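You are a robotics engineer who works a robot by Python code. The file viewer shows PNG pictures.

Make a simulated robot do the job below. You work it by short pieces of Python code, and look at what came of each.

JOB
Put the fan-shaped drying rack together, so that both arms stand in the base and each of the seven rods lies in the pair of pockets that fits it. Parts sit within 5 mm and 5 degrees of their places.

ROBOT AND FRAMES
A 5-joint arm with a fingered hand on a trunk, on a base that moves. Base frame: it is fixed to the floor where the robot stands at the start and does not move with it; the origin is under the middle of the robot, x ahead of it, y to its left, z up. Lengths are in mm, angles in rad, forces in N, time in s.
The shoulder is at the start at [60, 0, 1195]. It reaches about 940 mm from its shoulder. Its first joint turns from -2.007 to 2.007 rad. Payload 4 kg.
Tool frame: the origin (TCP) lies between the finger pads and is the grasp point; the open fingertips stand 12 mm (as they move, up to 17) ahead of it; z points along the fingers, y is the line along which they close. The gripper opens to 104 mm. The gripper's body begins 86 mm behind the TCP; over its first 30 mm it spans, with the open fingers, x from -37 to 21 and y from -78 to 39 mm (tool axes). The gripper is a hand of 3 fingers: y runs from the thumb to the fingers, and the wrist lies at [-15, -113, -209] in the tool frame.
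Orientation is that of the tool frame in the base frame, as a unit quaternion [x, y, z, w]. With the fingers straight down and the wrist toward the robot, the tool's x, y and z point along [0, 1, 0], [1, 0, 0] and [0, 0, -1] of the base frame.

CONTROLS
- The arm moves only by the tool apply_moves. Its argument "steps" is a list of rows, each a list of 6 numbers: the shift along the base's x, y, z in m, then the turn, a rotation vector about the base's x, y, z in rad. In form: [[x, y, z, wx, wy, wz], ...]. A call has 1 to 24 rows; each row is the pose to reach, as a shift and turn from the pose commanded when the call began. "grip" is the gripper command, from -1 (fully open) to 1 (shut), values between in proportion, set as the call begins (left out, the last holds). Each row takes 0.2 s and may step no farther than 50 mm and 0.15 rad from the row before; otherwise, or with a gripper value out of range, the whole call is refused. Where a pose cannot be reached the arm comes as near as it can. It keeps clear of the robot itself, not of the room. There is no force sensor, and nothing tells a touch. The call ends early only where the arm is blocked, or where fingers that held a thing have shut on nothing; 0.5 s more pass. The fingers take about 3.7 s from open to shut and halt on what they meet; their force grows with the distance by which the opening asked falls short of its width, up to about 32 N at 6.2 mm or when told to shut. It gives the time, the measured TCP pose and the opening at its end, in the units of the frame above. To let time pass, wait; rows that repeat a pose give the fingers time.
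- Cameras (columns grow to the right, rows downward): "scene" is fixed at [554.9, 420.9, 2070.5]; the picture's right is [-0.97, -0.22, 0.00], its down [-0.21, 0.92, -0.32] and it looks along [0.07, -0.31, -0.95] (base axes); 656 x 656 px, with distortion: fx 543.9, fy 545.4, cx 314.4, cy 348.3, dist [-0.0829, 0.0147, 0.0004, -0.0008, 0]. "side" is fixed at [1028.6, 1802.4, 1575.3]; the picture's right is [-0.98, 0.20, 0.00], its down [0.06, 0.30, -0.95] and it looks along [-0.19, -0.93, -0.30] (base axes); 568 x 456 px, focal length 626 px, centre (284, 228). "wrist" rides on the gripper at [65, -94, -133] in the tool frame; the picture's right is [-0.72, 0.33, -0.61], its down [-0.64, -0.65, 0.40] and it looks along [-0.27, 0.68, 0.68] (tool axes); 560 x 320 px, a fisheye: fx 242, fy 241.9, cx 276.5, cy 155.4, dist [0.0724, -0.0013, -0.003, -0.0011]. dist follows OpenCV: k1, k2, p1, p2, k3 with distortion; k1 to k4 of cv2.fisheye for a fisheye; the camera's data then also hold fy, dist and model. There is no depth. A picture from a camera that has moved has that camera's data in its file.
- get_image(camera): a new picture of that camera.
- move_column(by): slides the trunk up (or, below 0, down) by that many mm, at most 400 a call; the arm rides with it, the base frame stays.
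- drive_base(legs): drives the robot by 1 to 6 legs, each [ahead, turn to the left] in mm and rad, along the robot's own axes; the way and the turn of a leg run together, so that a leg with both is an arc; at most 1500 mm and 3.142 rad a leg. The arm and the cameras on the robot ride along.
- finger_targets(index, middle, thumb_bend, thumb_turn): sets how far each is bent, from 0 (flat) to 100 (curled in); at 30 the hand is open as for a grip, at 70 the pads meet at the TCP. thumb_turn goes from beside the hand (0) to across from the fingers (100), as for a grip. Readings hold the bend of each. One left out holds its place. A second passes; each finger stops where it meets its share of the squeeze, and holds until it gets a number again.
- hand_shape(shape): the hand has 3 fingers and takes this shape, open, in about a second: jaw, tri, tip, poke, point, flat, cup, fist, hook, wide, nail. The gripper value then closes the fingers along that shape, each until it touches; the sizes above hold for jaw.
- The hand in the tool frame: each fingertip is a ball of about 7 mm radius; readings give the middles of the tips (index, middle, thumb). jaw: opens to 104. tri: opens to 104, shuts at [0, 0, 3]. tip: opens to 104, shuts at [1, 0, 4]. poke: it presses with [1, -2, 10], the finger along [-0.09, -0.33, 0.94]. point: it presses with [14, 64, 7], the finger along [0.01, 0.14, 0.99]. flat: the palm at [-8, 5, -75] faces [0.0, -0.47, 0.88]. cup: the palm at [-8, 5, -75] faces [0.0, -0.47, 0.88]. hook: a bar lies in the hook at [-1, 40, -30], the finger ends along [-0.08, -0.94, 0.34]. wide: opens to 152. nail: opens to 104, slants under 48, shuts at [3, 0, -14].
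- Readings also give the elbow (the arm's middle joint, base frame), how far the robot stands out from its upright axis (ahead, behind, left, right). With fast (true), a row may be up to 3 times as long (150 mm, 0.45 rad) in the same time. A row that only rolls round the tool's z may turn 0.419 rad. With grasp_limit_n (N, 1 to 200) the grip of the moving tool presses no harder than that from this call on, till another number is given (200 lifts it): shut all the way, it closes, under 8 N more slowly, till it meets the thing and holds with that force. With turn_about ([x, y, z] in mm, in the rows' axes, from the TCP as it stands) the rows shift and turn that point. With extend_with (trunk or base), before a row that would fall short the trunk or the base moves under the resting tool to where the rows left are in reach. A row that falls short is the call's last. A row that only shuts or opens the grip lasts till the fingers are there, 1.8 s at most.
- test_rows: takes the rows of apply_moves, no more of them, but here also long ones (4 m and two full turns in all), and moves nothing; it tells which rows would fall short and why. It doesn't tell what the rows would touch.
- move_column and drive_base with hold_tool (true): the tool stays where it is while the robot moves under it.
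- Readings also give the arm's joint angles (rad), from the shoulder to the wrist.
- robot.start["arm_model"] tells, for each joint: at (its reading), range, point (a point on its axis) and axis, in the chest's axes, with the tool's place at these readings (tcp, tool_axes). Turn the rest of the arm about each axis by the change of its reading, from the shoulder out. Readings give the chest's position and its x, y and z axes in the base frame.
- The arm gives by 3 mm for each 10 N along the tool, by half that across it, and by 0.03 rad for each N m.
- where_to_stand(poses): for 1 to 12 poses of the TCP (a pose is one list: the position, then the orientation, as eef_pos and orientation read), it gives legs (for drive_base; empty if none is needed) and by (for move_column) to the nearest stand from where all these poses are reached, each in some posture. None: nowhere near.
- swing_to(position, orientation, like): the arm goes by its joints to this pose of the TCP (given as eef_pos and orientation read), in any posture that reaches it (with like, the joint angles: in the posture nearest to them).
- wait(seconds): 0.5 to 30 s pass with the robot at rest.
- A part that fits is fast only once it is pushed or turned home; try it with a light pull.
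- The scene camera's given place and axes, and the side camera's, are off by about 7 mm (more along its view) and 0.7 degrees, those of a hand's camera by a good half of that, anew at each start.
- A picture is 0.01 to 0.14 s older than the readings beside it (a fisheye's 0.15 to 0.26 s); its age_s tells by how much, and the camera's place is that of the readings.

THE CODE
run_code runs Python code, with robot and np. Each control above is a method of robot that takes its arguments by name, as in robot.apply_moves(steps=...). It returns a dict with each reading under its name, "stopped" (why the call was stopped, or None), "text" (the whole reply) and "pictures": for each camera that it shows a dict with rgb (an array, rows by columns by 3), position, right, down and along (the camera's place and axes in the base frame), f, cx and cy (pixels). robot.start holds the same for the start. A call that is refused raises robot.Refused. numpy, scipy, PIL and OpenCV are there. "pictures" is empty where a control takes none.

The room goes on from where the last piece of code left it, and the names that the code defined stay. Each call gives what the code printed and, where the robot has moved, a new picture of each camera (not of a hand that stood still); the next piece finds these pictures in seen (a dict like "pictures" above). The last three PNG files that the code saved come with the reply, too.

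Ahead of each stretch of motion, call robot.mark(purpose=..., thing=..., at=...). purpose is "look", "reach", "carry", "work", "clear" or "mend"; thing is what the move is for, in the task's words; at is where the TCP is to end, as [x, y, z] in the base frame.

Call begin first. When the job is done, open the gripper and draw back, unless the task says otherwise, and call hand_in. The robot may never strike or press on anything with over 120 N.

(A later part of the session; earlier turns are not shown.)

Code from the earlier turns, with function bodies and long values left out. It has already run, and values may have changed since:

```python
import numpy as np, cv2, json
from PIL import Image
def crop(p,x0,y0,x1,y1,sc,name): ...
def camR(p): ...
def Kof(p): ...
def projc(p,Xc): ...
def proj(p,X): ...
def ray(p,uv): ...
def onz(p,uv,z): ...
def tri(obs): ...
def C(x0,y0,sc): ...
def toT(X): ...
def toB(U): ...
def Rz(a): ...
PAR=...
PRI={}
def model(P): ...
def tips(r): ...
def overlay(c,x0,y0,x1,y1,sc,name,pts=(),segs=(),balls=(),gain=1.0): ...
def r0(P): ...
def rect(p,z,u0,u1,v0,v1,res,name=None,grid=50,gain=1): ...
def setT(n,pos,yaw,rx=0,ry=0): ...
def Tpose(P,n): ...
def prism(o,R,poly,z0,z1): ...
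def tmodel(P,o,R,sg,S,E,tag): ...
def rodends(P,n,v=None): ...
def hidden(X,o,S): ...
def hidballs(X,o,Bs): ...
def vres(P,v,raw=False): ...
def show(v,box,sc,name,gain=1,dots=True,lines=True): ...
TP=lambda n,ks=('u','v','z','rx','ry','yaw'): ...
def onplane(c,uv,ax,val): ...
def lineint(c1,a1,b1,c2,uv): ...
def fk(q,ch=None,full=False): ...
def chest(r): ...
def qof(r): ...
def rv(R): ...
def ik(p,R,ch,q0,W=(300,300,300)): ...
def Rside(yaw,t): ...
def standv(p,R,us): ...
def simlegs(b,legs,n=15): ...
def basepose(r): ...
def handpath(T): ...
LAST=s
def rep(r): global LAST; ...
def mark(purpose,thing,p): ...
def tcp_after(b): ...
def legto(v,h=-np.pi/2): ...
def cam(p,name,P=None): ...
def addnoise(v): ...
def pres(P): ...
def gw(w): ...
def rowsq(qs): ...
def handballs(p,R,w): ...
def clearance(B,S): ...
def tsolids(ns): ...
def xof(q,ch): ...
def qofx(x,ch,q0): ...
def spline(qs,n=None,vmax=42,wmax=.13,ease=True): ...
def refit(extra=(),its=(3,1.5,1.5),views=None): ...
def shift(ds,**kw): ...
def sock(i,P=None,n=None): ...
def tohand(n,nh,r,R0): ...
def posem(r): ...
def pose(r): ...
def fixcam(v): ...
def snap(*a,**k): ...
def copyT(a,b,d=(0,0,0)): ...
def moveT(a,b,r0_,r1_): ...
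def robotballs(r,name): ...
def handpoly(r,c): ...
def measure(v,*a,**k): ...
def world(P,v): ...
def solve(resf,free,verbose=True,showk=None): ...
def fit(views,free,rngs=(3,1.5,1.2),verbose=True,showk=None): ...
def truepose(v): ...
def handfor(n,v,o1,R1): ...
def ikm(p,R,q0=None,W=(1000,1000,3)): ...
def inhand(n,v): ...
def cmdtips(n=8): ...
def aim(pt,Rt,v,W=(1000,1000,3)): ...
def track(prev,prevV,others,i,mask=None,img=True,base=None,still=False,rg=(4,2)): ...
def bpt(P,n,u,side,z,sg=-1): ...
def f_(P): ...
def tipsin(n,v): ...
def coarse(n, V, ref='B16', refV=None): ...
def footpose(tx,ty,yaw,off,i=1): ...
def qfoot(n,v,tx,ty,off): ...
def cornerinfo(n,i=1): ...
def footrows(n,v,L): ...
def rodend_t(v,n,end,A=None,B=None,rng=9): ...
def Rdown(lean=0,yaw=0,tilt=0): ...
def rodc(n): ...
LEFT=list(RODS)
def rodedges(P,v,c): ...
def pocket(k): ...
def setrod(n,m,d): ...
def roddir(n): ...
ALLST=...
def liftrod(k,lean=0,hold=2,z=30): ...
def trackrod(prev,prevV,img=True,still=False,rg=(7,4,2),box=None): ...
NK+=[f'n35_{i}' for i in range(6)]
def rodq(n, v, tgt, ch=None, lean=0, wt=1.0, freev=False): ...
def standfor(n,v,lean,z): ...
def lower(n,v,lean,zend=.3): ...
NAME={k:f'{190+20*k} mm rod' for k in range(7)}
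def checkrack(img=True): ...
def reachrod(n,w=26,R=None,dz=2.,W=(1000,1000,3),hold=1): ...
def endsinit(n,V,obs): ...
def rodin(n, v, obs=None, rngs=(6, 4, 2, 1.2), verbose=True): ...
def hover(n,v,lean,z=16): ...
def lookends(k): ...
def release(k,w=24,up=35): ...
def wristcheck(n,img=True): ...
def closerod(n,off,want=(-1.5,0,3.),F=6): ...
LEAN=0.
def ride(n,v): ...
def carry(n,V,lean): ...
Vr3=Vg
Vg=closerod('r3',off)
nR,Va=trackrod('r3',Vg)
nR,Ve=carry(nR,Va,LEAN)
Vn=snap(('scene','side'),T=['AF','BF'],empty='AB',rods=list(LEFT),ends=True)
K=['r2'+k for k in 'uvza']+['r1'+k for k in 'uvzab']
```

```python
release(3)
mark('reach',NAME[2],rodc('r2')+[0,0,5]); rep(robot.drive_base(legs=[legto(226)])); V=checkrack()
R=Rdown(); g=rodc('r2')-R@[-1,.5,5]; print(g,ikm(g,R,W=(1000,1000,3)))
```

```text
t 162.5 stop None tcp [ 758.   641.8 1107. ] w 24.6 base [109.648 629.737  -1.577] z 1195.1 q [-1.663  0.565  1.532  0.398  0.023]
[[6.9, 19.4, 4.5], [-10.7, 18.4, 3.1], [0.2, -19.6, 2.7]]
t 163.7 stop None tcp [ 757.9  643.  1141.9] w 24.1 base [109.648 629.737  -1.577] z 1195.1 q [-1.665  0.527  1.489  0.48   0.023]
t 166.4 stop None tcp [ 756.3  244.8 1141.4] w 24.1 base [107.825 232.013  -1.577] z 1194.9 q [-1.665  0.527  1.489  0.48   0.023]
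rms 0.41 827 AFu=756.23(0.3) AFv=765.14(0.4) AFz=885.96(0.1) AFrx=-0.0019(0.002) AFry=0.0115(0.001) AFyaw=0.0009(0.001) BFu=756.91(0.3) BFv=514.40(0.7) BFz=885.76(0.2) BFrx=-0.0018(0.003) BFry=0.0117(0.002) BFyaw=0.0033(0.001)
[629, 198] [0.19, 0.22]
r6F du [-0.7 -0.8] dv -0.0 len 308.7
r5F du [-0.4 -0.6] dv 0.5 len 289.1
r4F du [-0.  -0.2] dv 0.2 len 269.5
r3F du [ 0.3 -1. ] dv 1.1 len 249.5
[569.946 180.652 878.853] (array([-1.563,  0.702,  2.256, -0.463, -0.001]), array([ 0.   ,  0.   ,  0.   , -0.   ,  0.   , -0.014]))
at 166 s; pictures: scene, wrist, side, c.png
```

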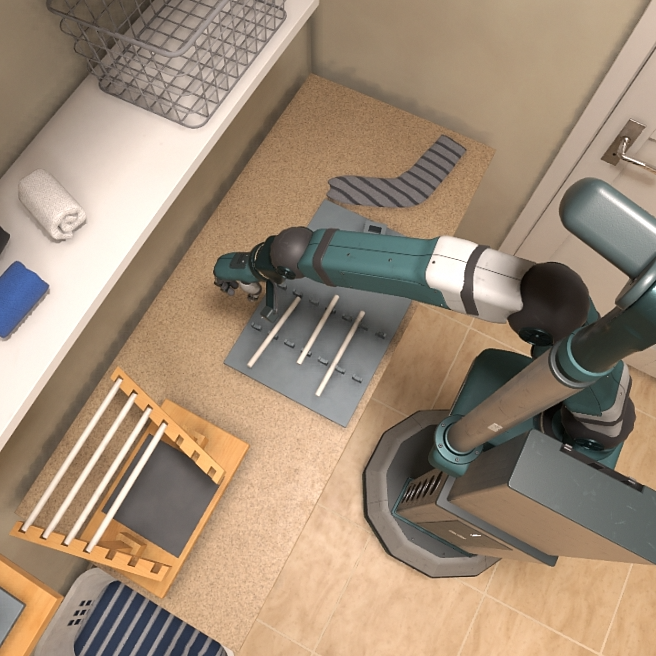

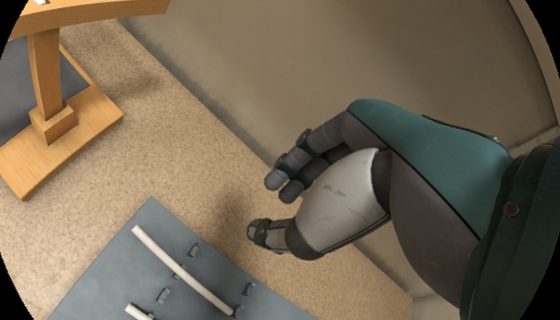

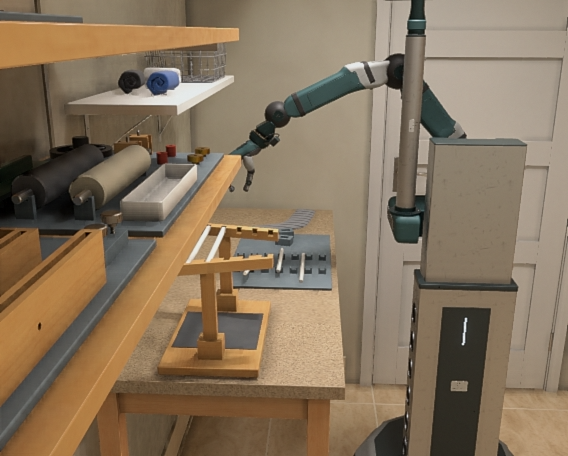

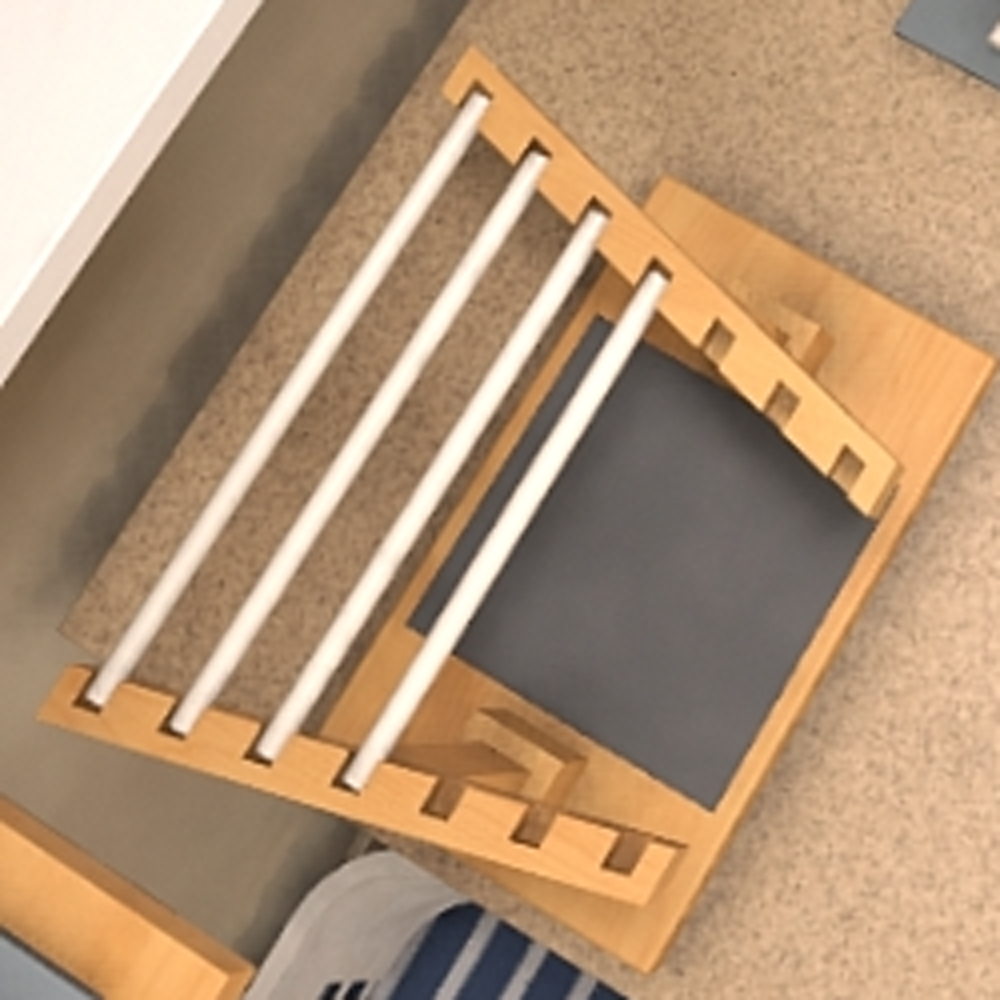

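```python
off=reachrod('r2',w=24,dz=5.8,hold=2); print(off, LAST['fingertips']); Vg,off=wristcheck('r2'); print(truepose(Vg[2])[0])
```

```text
target [569.946 180.652 879.653] [-1.563  0.699  2.257 -0.461 -0.001] [ 0.     0.     0.    -0.     0.    -0.014]
t 169.6 stop None tcp [568.9 179.2 881. ] w 25.1 base [106.628 231.071  -1.578] z 1194.8 q [-1.562  0.695  2.258 -0.456 -0.002]
[0.507 1.545 7.134] [[6.9, 19.4, 4.5], [-11.4, 19.6, 2.9], [0.2, -19.6, 2.7]]
rms 0.48 246 n54_0=-0.60(0.07) n54_1=1.66(0.1) n54_2=0.1434(0.09) n54_3=0.0025(0.0007) n54_4=-0.0015(0.0007) n54_5=-0.0001(0.0006)
[240] [0.28]
rod in tool [-1.165  2.156  7.279] [ 1.    -0.01   0.002]
[568.304 180.836 881.133]
at 170 s; pictures: scene, wrist, side, a.png
```

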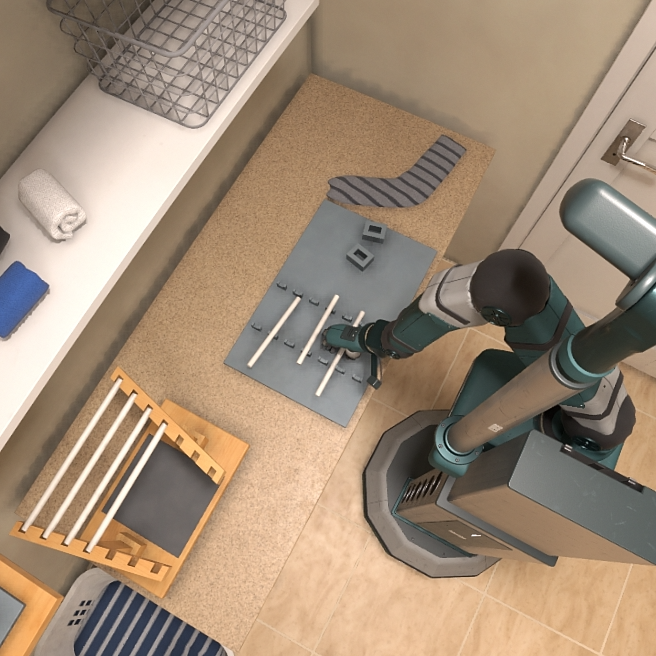

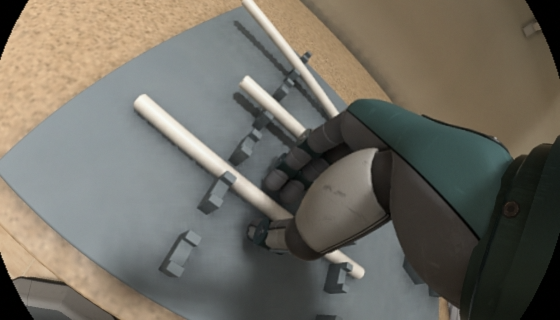

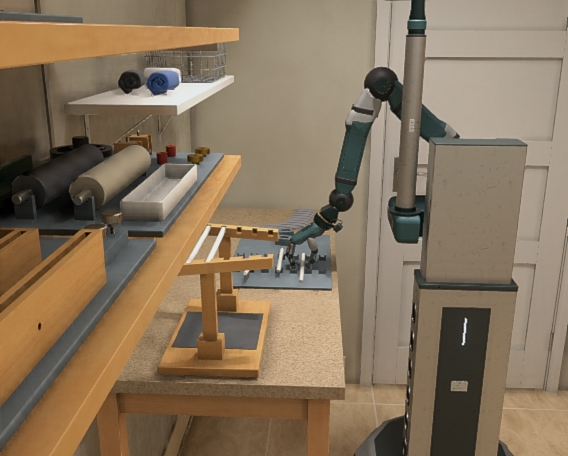

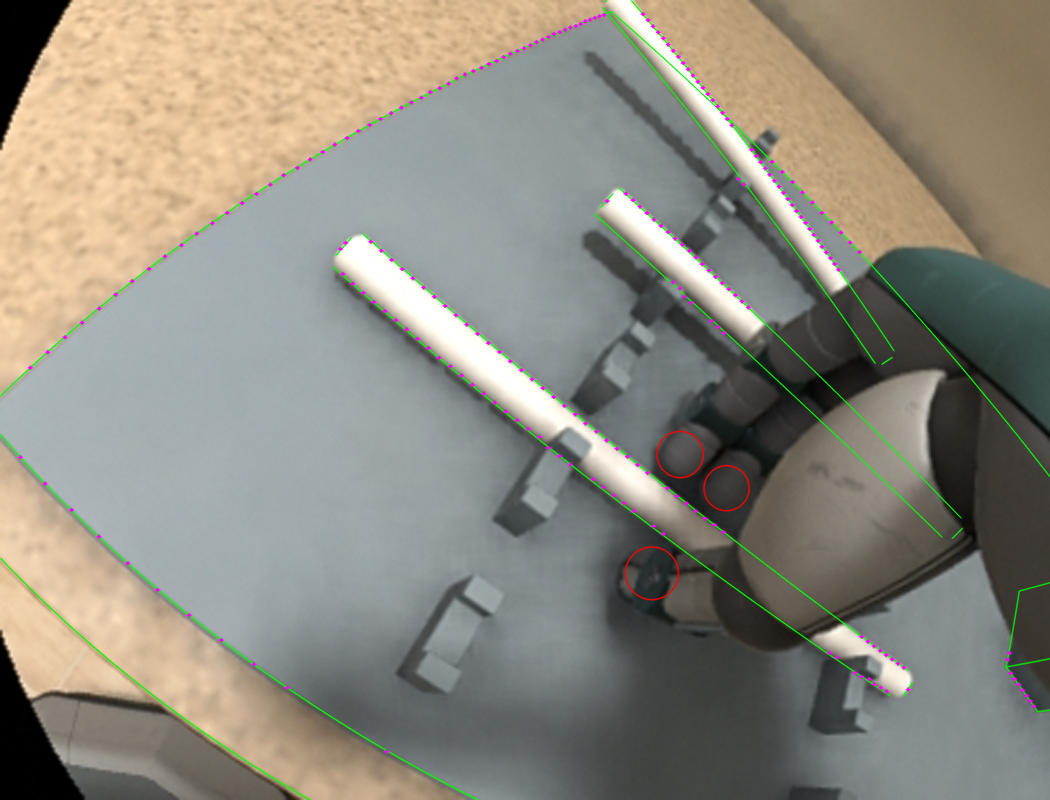

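```python
Vr2=Vg; Vg=closerod('r2',off,want=(-1.5,0.3,5.2)); print(truepose(Vg[2])[0])
```

```text
trim [ 1.854 -0.028 -2.081]
t 171.1 stop None tcp [569.3 180.3 882.6] w 6.6 base [104.849 231.526  -1.578] z 1195.3 q [-1.564  0.695  2.251 -0.447  0.002]
[66.0, 66.0, 68.0, 100.0] [[6.5, 11.9, 4.5], [-10.6, 12.6, 4.3], [-0.6, -13.4, 4.2]]
rms 0.35 161 n55_0=-0.43(0.1) n55_1=1.46(0.2) n55_2=-1.17(0.1) n55_3=0.0012(0.0008) n55_4=-0.0003(0.001) n55_5=0.0005(0.0009)
[155] [0.18]
rod in tool [-2.092  1.609  7.522] [ 1.    -0.011  0.002]
[568.881 181.75  881.383]
at 171 s; pictures: scene, wrist, side, a.png
```

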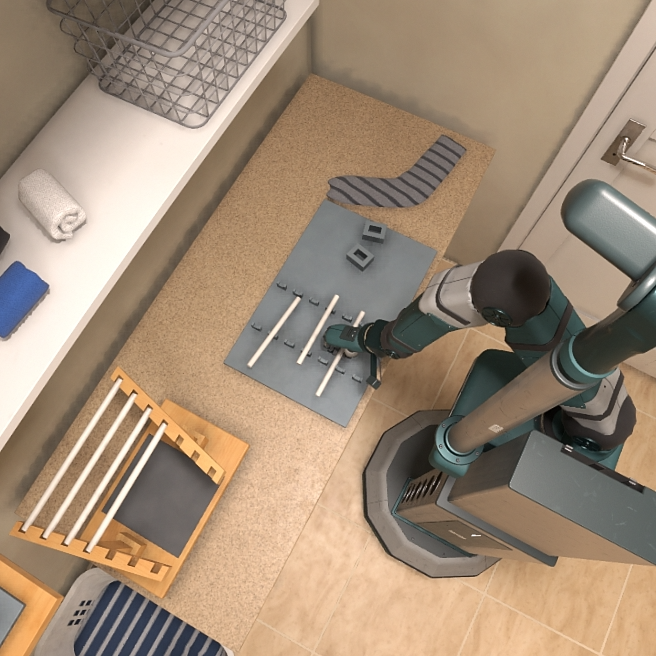

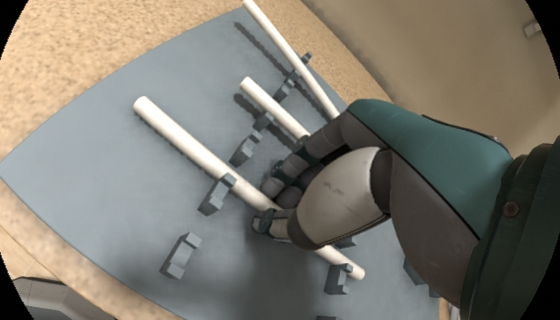

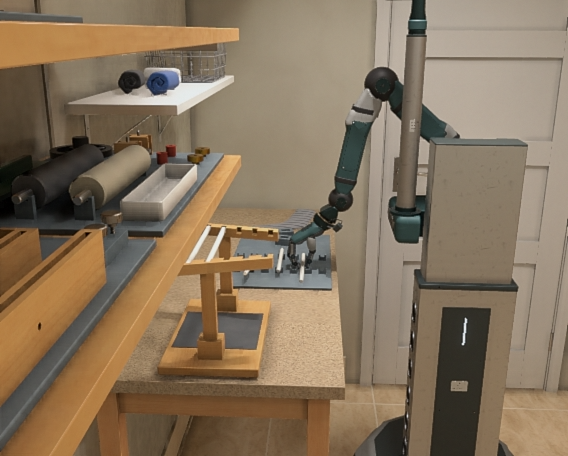

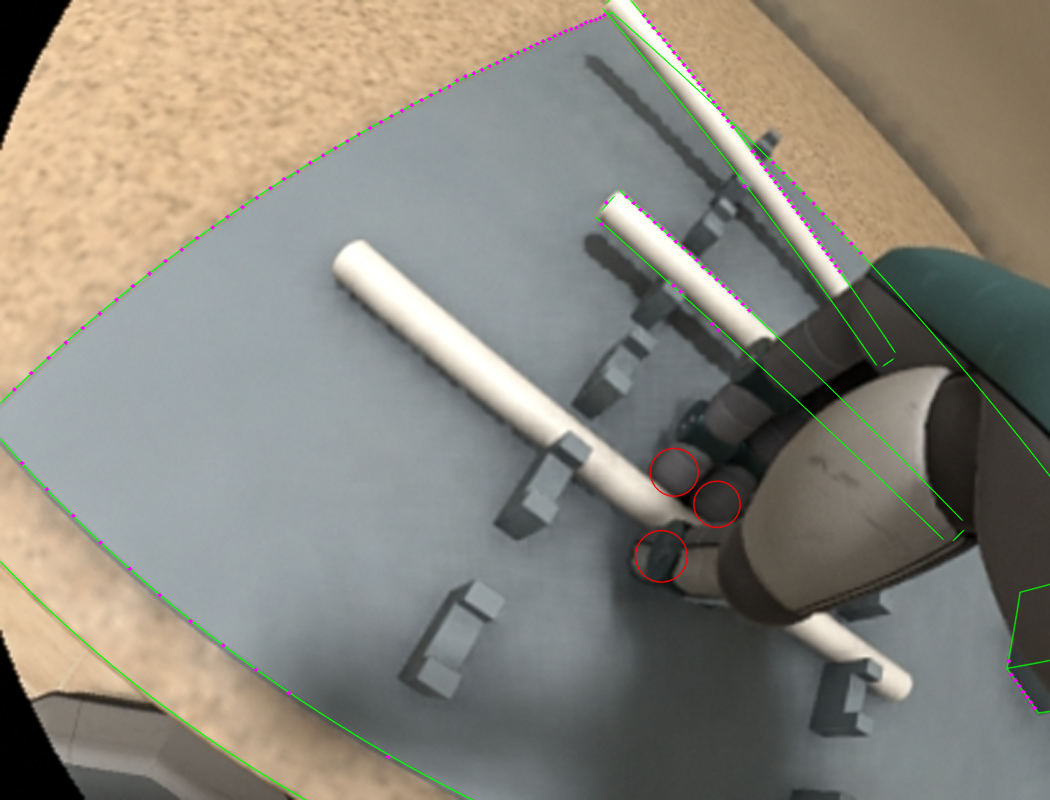

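```python
ims=[]
for v in (Vr2[2],Vg[2],Va[2]):
    im=cam(v['p'],'wrist')['rgb'][150:260,235:335].astype(float)/255
    im=(np.clip(im*1.5,0,1)**.6*255).astype(np.uint8)
    ims.append(cv2.resize(im,None,fx=6,fy=6,interpolation=cv2.INTER_CUBIC))
Image.fromarray(np.hstack(ims)).save('a.png')
show(Vg[1],(270,225,330,290),14,'b.png')
r=robot.get_image(camera='wrist'); print(r.get('width'),r.get('fingertips'),r.get('bend'))
```

```text
None None None
at 171 s; pictures: a.png, b.png
```

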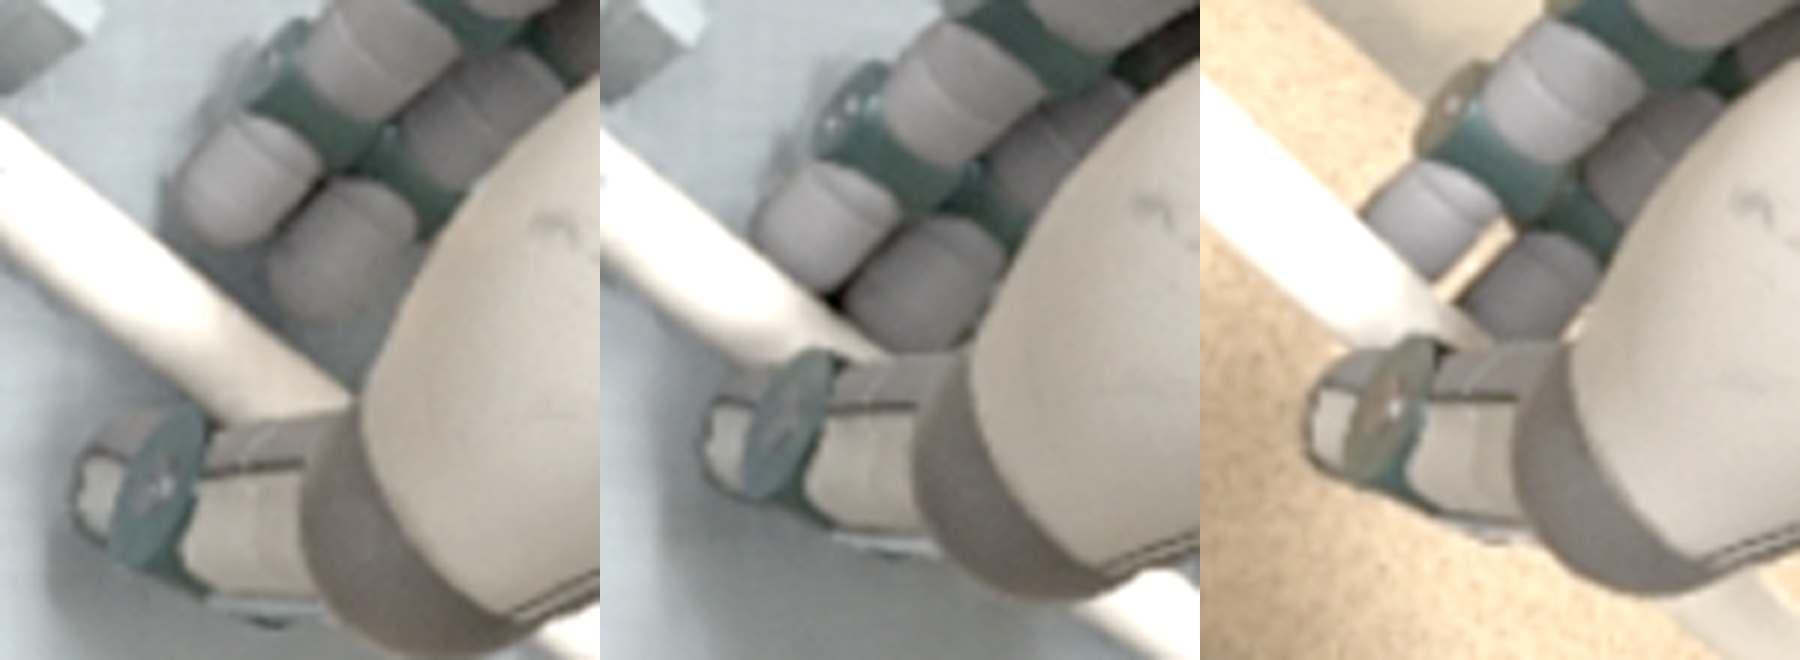

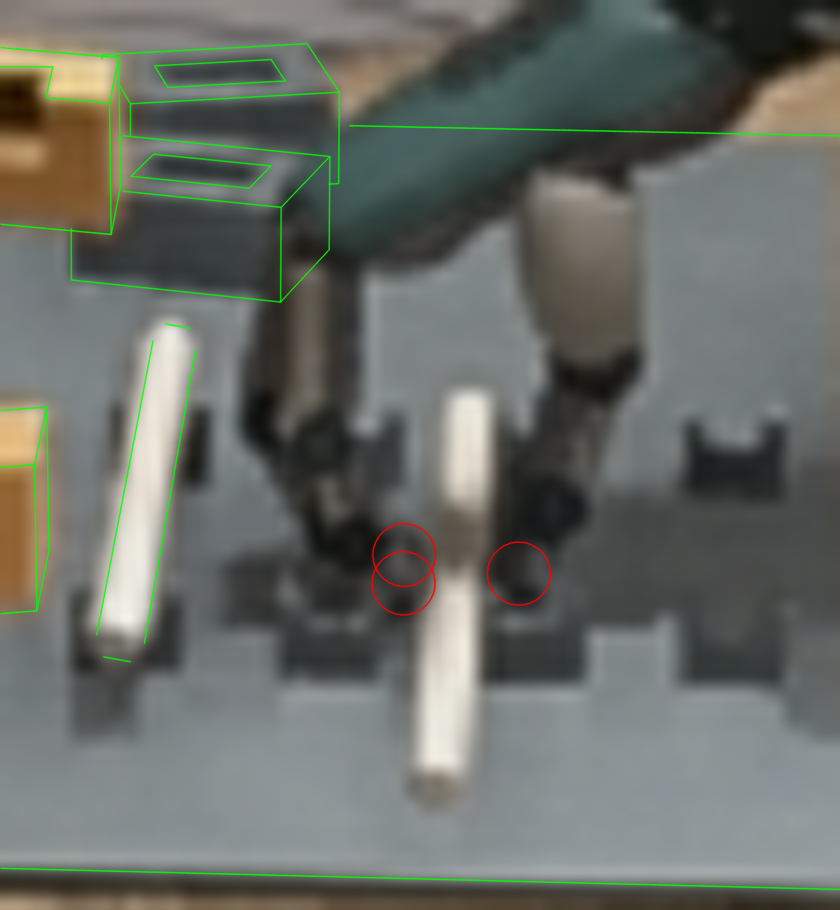

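```python
mark('carry',NAME[2],pocket(2).mean(0)+[0,0,5])
r=shift([[0,0,z] for z in (2,3,3.6,4.2,7,13,21,27,27,27)]); print(r['fingertips'],r['bend'])
nR,Va=trackrod('r2',Vg)
```

```text
t 173.6 stop stopped in row 10: the held thing left the tool; the commanded pose is now the measured one tcp [573.2 179.3 905. ] w 0.1 base [108.128 231.266  -1.578] z 1194.8 q [-1.562  0.623  2.271 -0.401  0.   ]
[[6.1, 5.6, 4.0], [-10.9, 5.9, 3.9], [-0.3, -5.0, 3.6]] [70.0, 70.0, 70.0, 100.0]
rms 0.55 277 r2_16u=569.99(0.3) r2_16v=179.52(3) r2_16z=902.28(0.6) r2_16a=-0.0471(0.004) r2_16b=0.0039(0.008) n56_0=-1.64(0.07) n56_1=2.43(0.1) n56_2=-1.46(0.1) n56_3=-0.0013(0.0006) n56_4=-0.0014(0.001) n56_5=-0.0010(0.0005)
[38, 5, 223] [0.34, 0.83, 0.19]
in tool [-2.259 -1.519  1.249] [ 0.998 -0.063 -0.005] ends-pockets [[-144.0, -460.0, -200.9], [-154.2, -461.1, -200.3]]
at 174 s; pictures: scene, wrist, side, a.png, b.png
```

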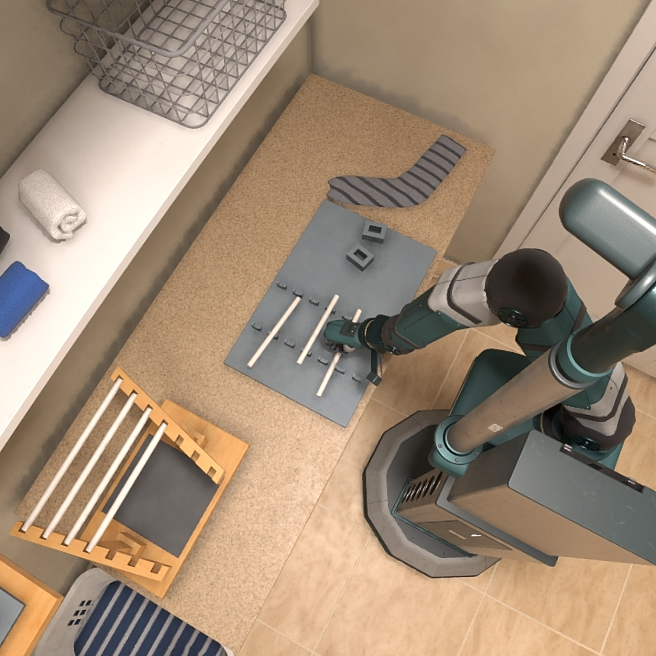

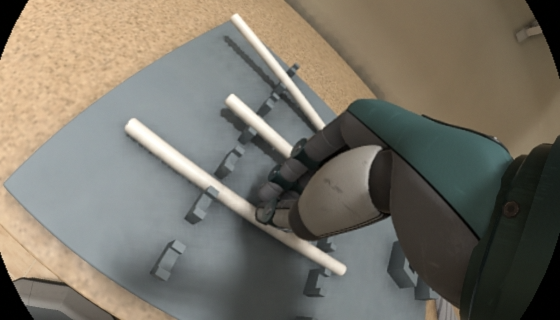

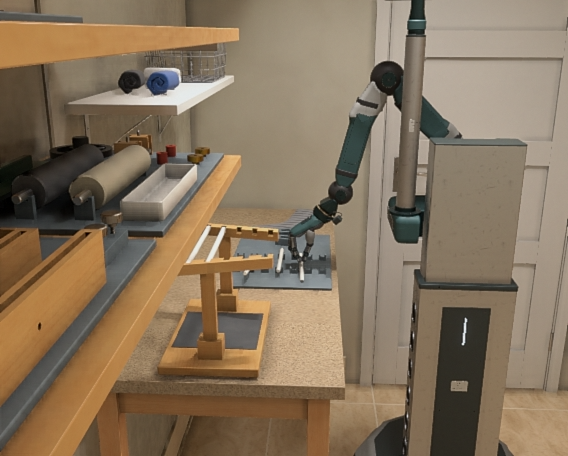

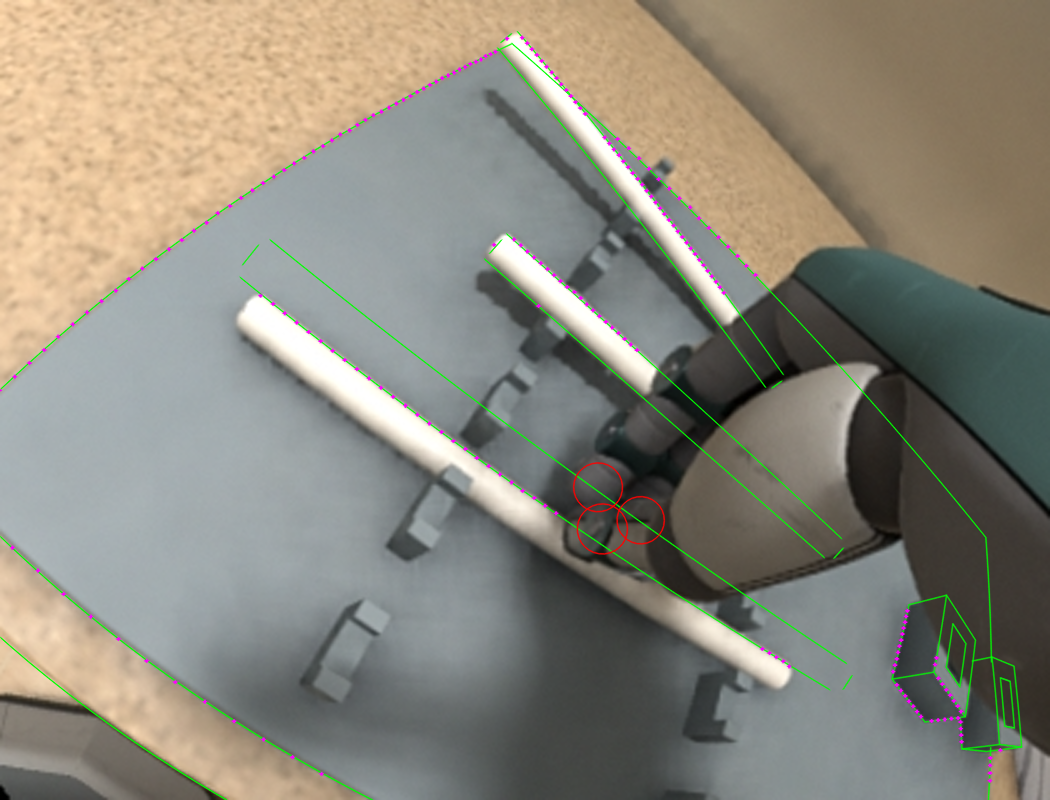

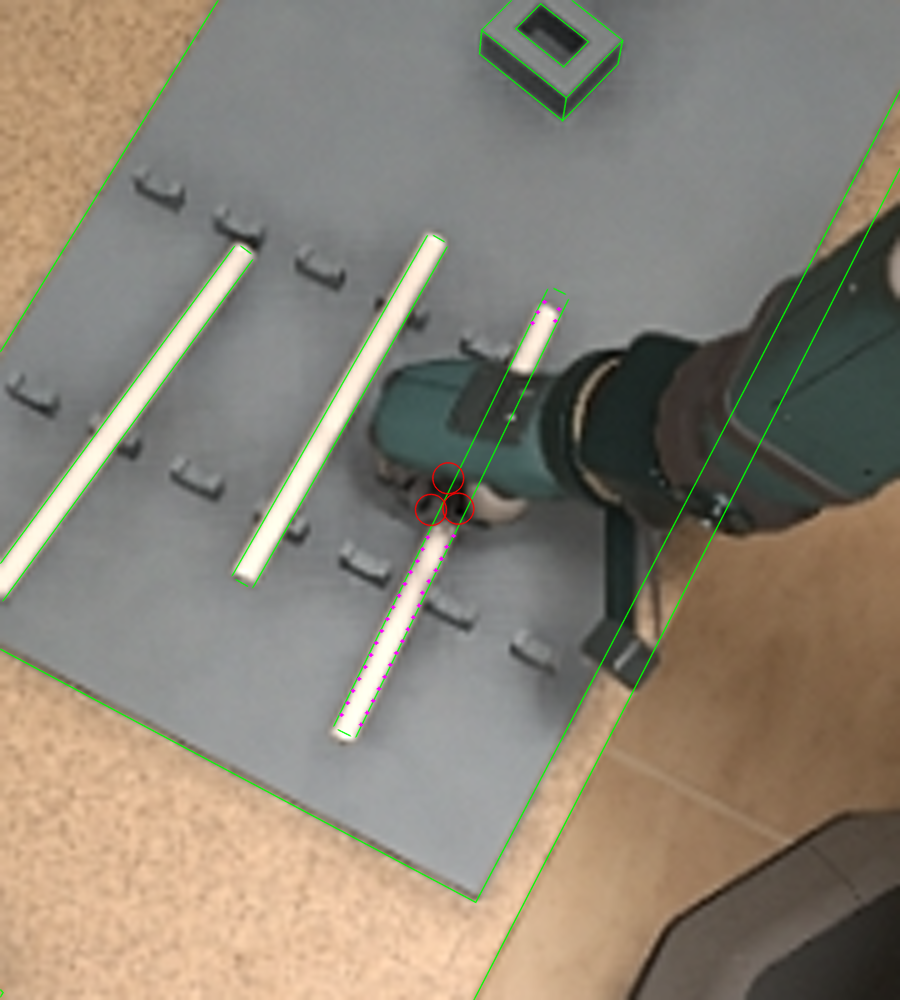

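```python
LEFT.append('r2')
Vm=snap(T=['AF','BF'],empty='AB',rods=list(LEFT),ends=True);nk=addnoise(Vm[2]);del NK[-6:]
for k in nk: PRI[k]=(0,1 if int(k[-1])<3 else .003)
Vm[2]['skip']=['x','table','r2']; fit([Vm[2]],nk,(3.5,2,1.2))
Vm[2]['skip']=['x','table']; Vm[1]['ends']=False
for v in Vm[:2]: v['skip']=ALLST
PAR['r2u']=572.;PAR['r2a']=-.035;PRI['r2z']=(873.85,.4);PRI['r2v']=(179.6,3)
fit(Vm,['r2'+k for k in 'uvza'],(5,3,1.5,1.2))
p,R=truepose(Vm[2]);print(p,pose(LAST)[0],R.T@(rodc('r2')-p),R.T@roddir('r2'))
print(pose(LAST)[1])
show(Vm[2],(0,0,420,320),2.5,'a.png'); show(Vm[0],(230,270,400,420),6,'b.png')
```

```text
rms 0.48 199 n57_0=-1.65(0.08) n57_1=2.38(0.2) n57_2=-1.40(0.1) n57_3=-0.0011(0.0006) n57_4=-0.0013(0.001) n57_5=-0.0010(0.0005)
[193] [0.23]
rms 0.54 444 r2u=573.29(0.1) r2v=179.11(0.2) r2z=874.73(0.3) r2a=-0.0481(0.001)
[145, 27, 268] [0.25, 0.27, 0.31]
[571.534 181.713 903.586] [573.179 179.329 904.99 ] [-2.545  1.674 28.868] [ 0.998 -0.064 -0.001]
[[ 0.015  1.     0.003]
 [ 1.    -0.015  0.   ]
 [ 0.     0.003 -1.   ]]
at 174 s; pictures: a.png, b.png
```

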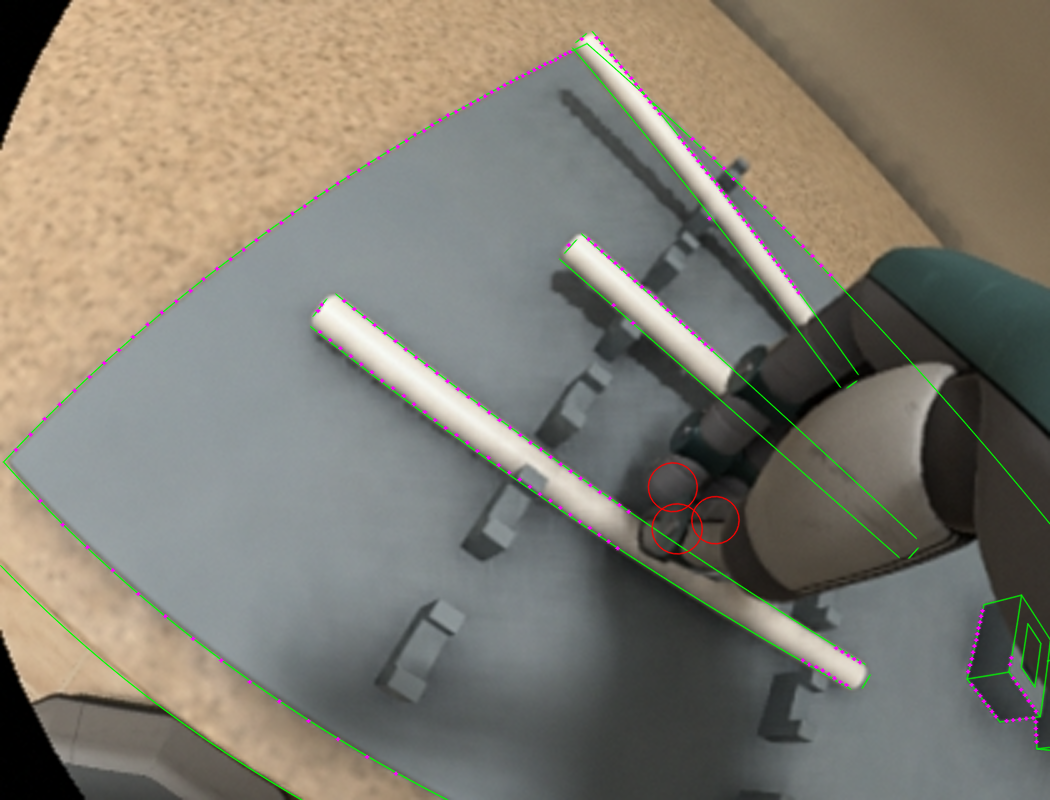

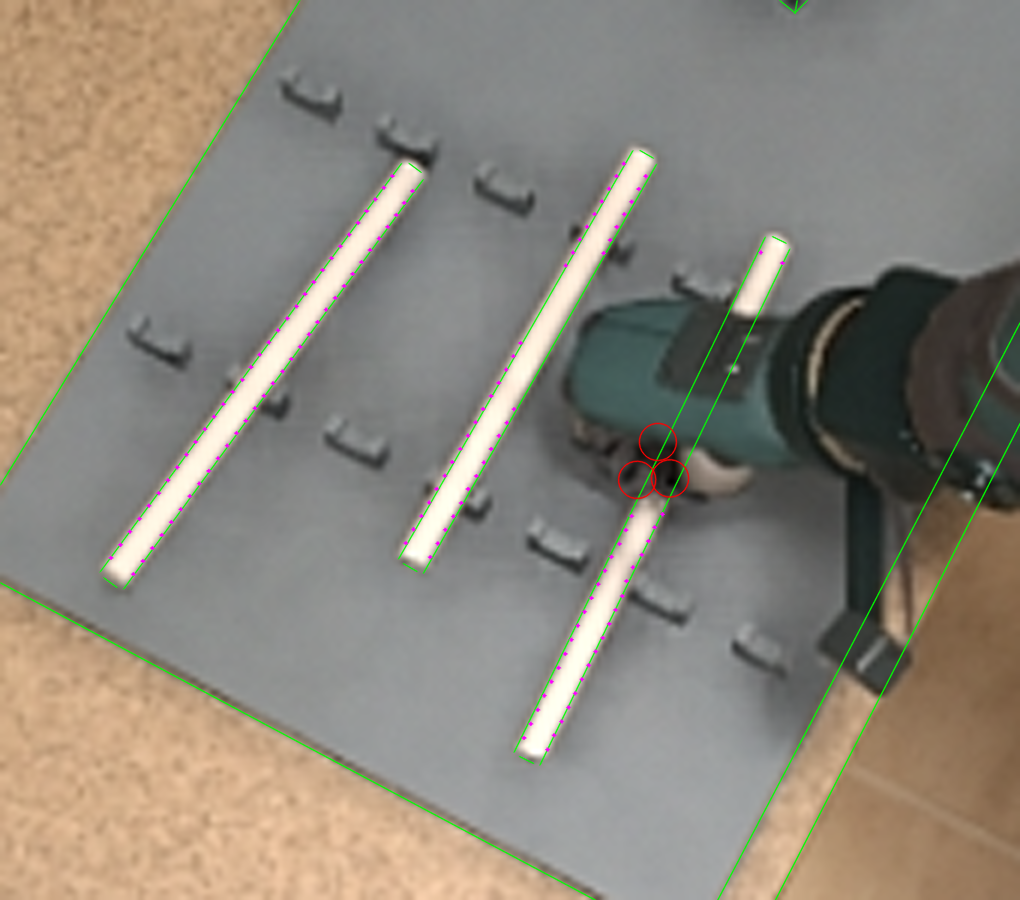

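```python
mark('mend',NAME[2],np.array([574.3,179.3,882.]))
r=shift([[.5,-.3,-1],[1,-.6,-2],[1.2,-.8,-4],[1.2,-.8,-6]],grip=gw(22),grasp_limit_n=10); print(r['fingertips'])
assert r['fingertips'][0][1]-r['fingertips'][2][1]>33
r=shift([[0,0,-6],[0,0,-12],[0,0,-15.5],[0,0,-17],[0,0,-17],[0,0,-17]]); print(r['fingertips'])
Vg,off=wristcheck('r2'); print(truepose(Vg[2])[0])
```

```text
t 174.8 stop None tcp [573.3 178.4 897.8] w 22.8 base [108.251 231.195  -1.578] z 1194.8 q [-1.56   0.646  2.264 -0.415 -0.002]
[[6.5, 18.1, 4.6], [-11.7, 18.3, 3.4], [-0.6, -19.5, 3.5]]
t 176.2 stop None tcp [573.2 179.2 881.5] w 22.8 base [108.128 231.266  -1.578] z 1194.8 q [-1.562  0.696  2.25  -0.452 -0.002]
[[6.5, 18.1, 4.6], [-11.7, 18.3, 3.4], [-0.6, -19.5, 3.5]]
rms 0.57 237 n58_0=-0.31(0.07) n58_1=2.22(0.1) n58_2=-0.74(0.09) n58_3=0.0008(0.0006) n58_4=-0.0026(0.0008) n58_5=-0.0026(0.0006)
[231] [0.33]
rod in tool [-2.292  0.376  6.071] [ 0.998 -0.065 -0.001]
[572.921 181.414 880.796]
at 176 s; pictures: scene, wrist, side, a.png
```

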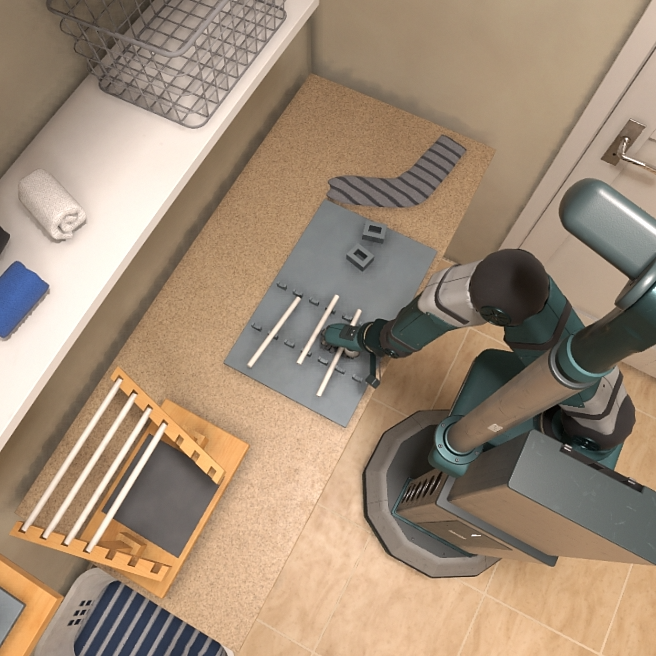

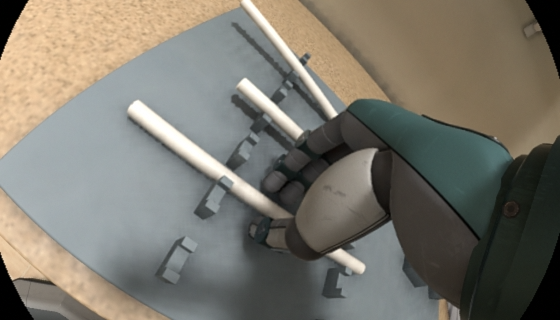

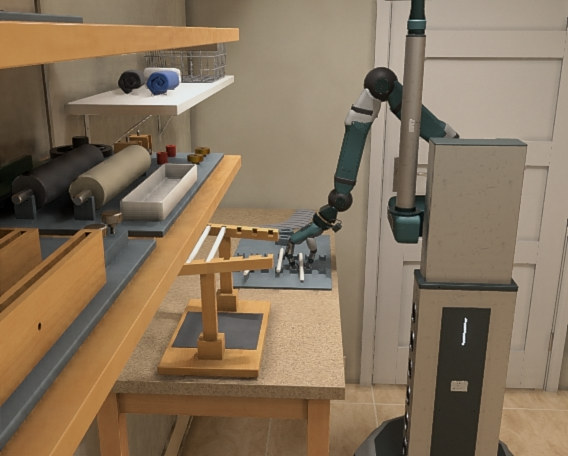

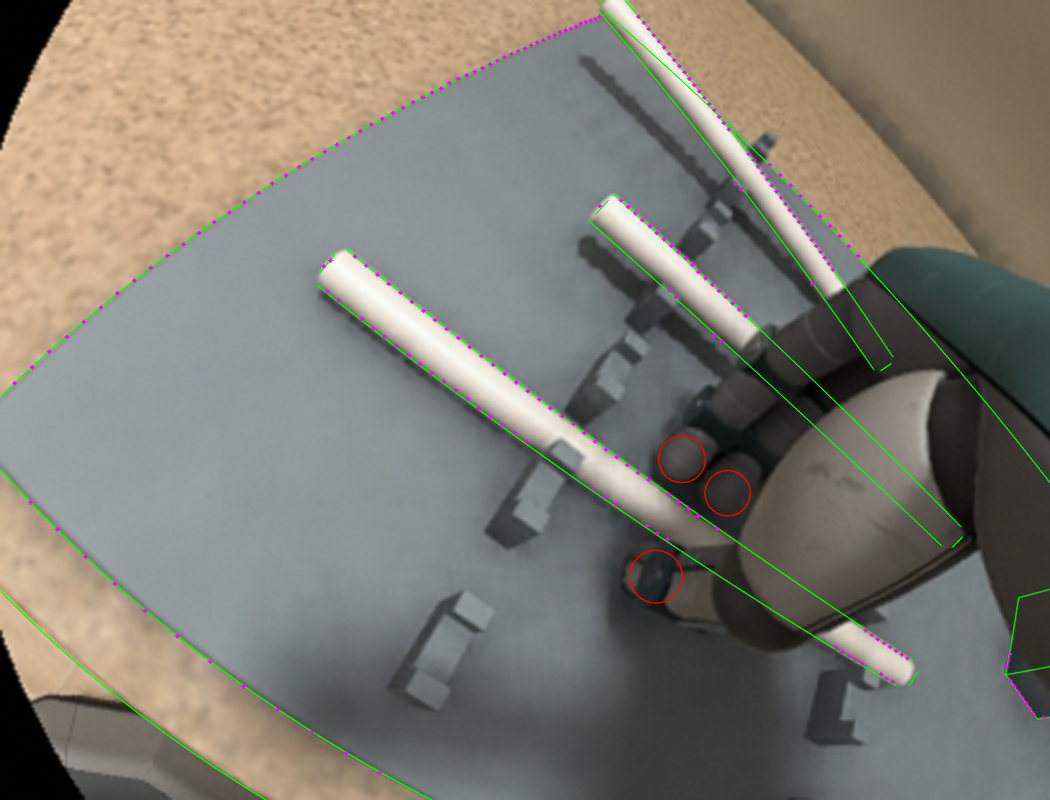

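```python
Vr2=Vg
r=shift([[.8,0,.3]]*7,grip=1,grasp_limit_n=7); print(r['fingertips'],r['bend'])
LEFT.remove('r2'); Vg,off=wristcheck('r2'); print(truepose(Vg[2])[0])
def tipzoom(vs):
    ims=[]
    for v in vs:
        im=cam(v['p'],'wrist')['rgb'][150:260,235:335].astype(float)/255
        im=(np.clip(im*1.5,0,1)**.6*255).astype(np.uint8)
        ims.append(cv2.resize(im,None,fx=6,fy=6,interpolation=cv2.INTER_CUBIC))
    Image.fromarray(np.hstack(ims)).save('c.png')
tipzoom([Vr2[2],Vg[2],Ve[2]])
```

```text
t 178.6 stop None tcp [574.5 179.2 883. ] w 6.0 base [108.128 231.266  -1.578] z 1194.8 q [-1.562  0.693  2.248 -0.447 -0.002]
[[6.1, 7.8, 4.0], [-11.2, 9.5, 3.5], [0.0, -11.7, 2.5]] [69.0, 68.0, 67.0, 100.0]
rms 0.44 164 n59_0=-1.20(0.08) n59_1=2.30(0.1) n59_2=-1.14(0.1) n59_3=0.0008(0.0007) n59_4=-0.0024(0.001) n59_5=-0.0022(0.0007)
[158] [0.2]
rod in tool [-2.401  0.01   7.175] [ 0.998 -0.064 -0.   ]
[573.284 181.515 881.902]
at 179 s; pictures: scene, wrist, side, a.png, c.png
```

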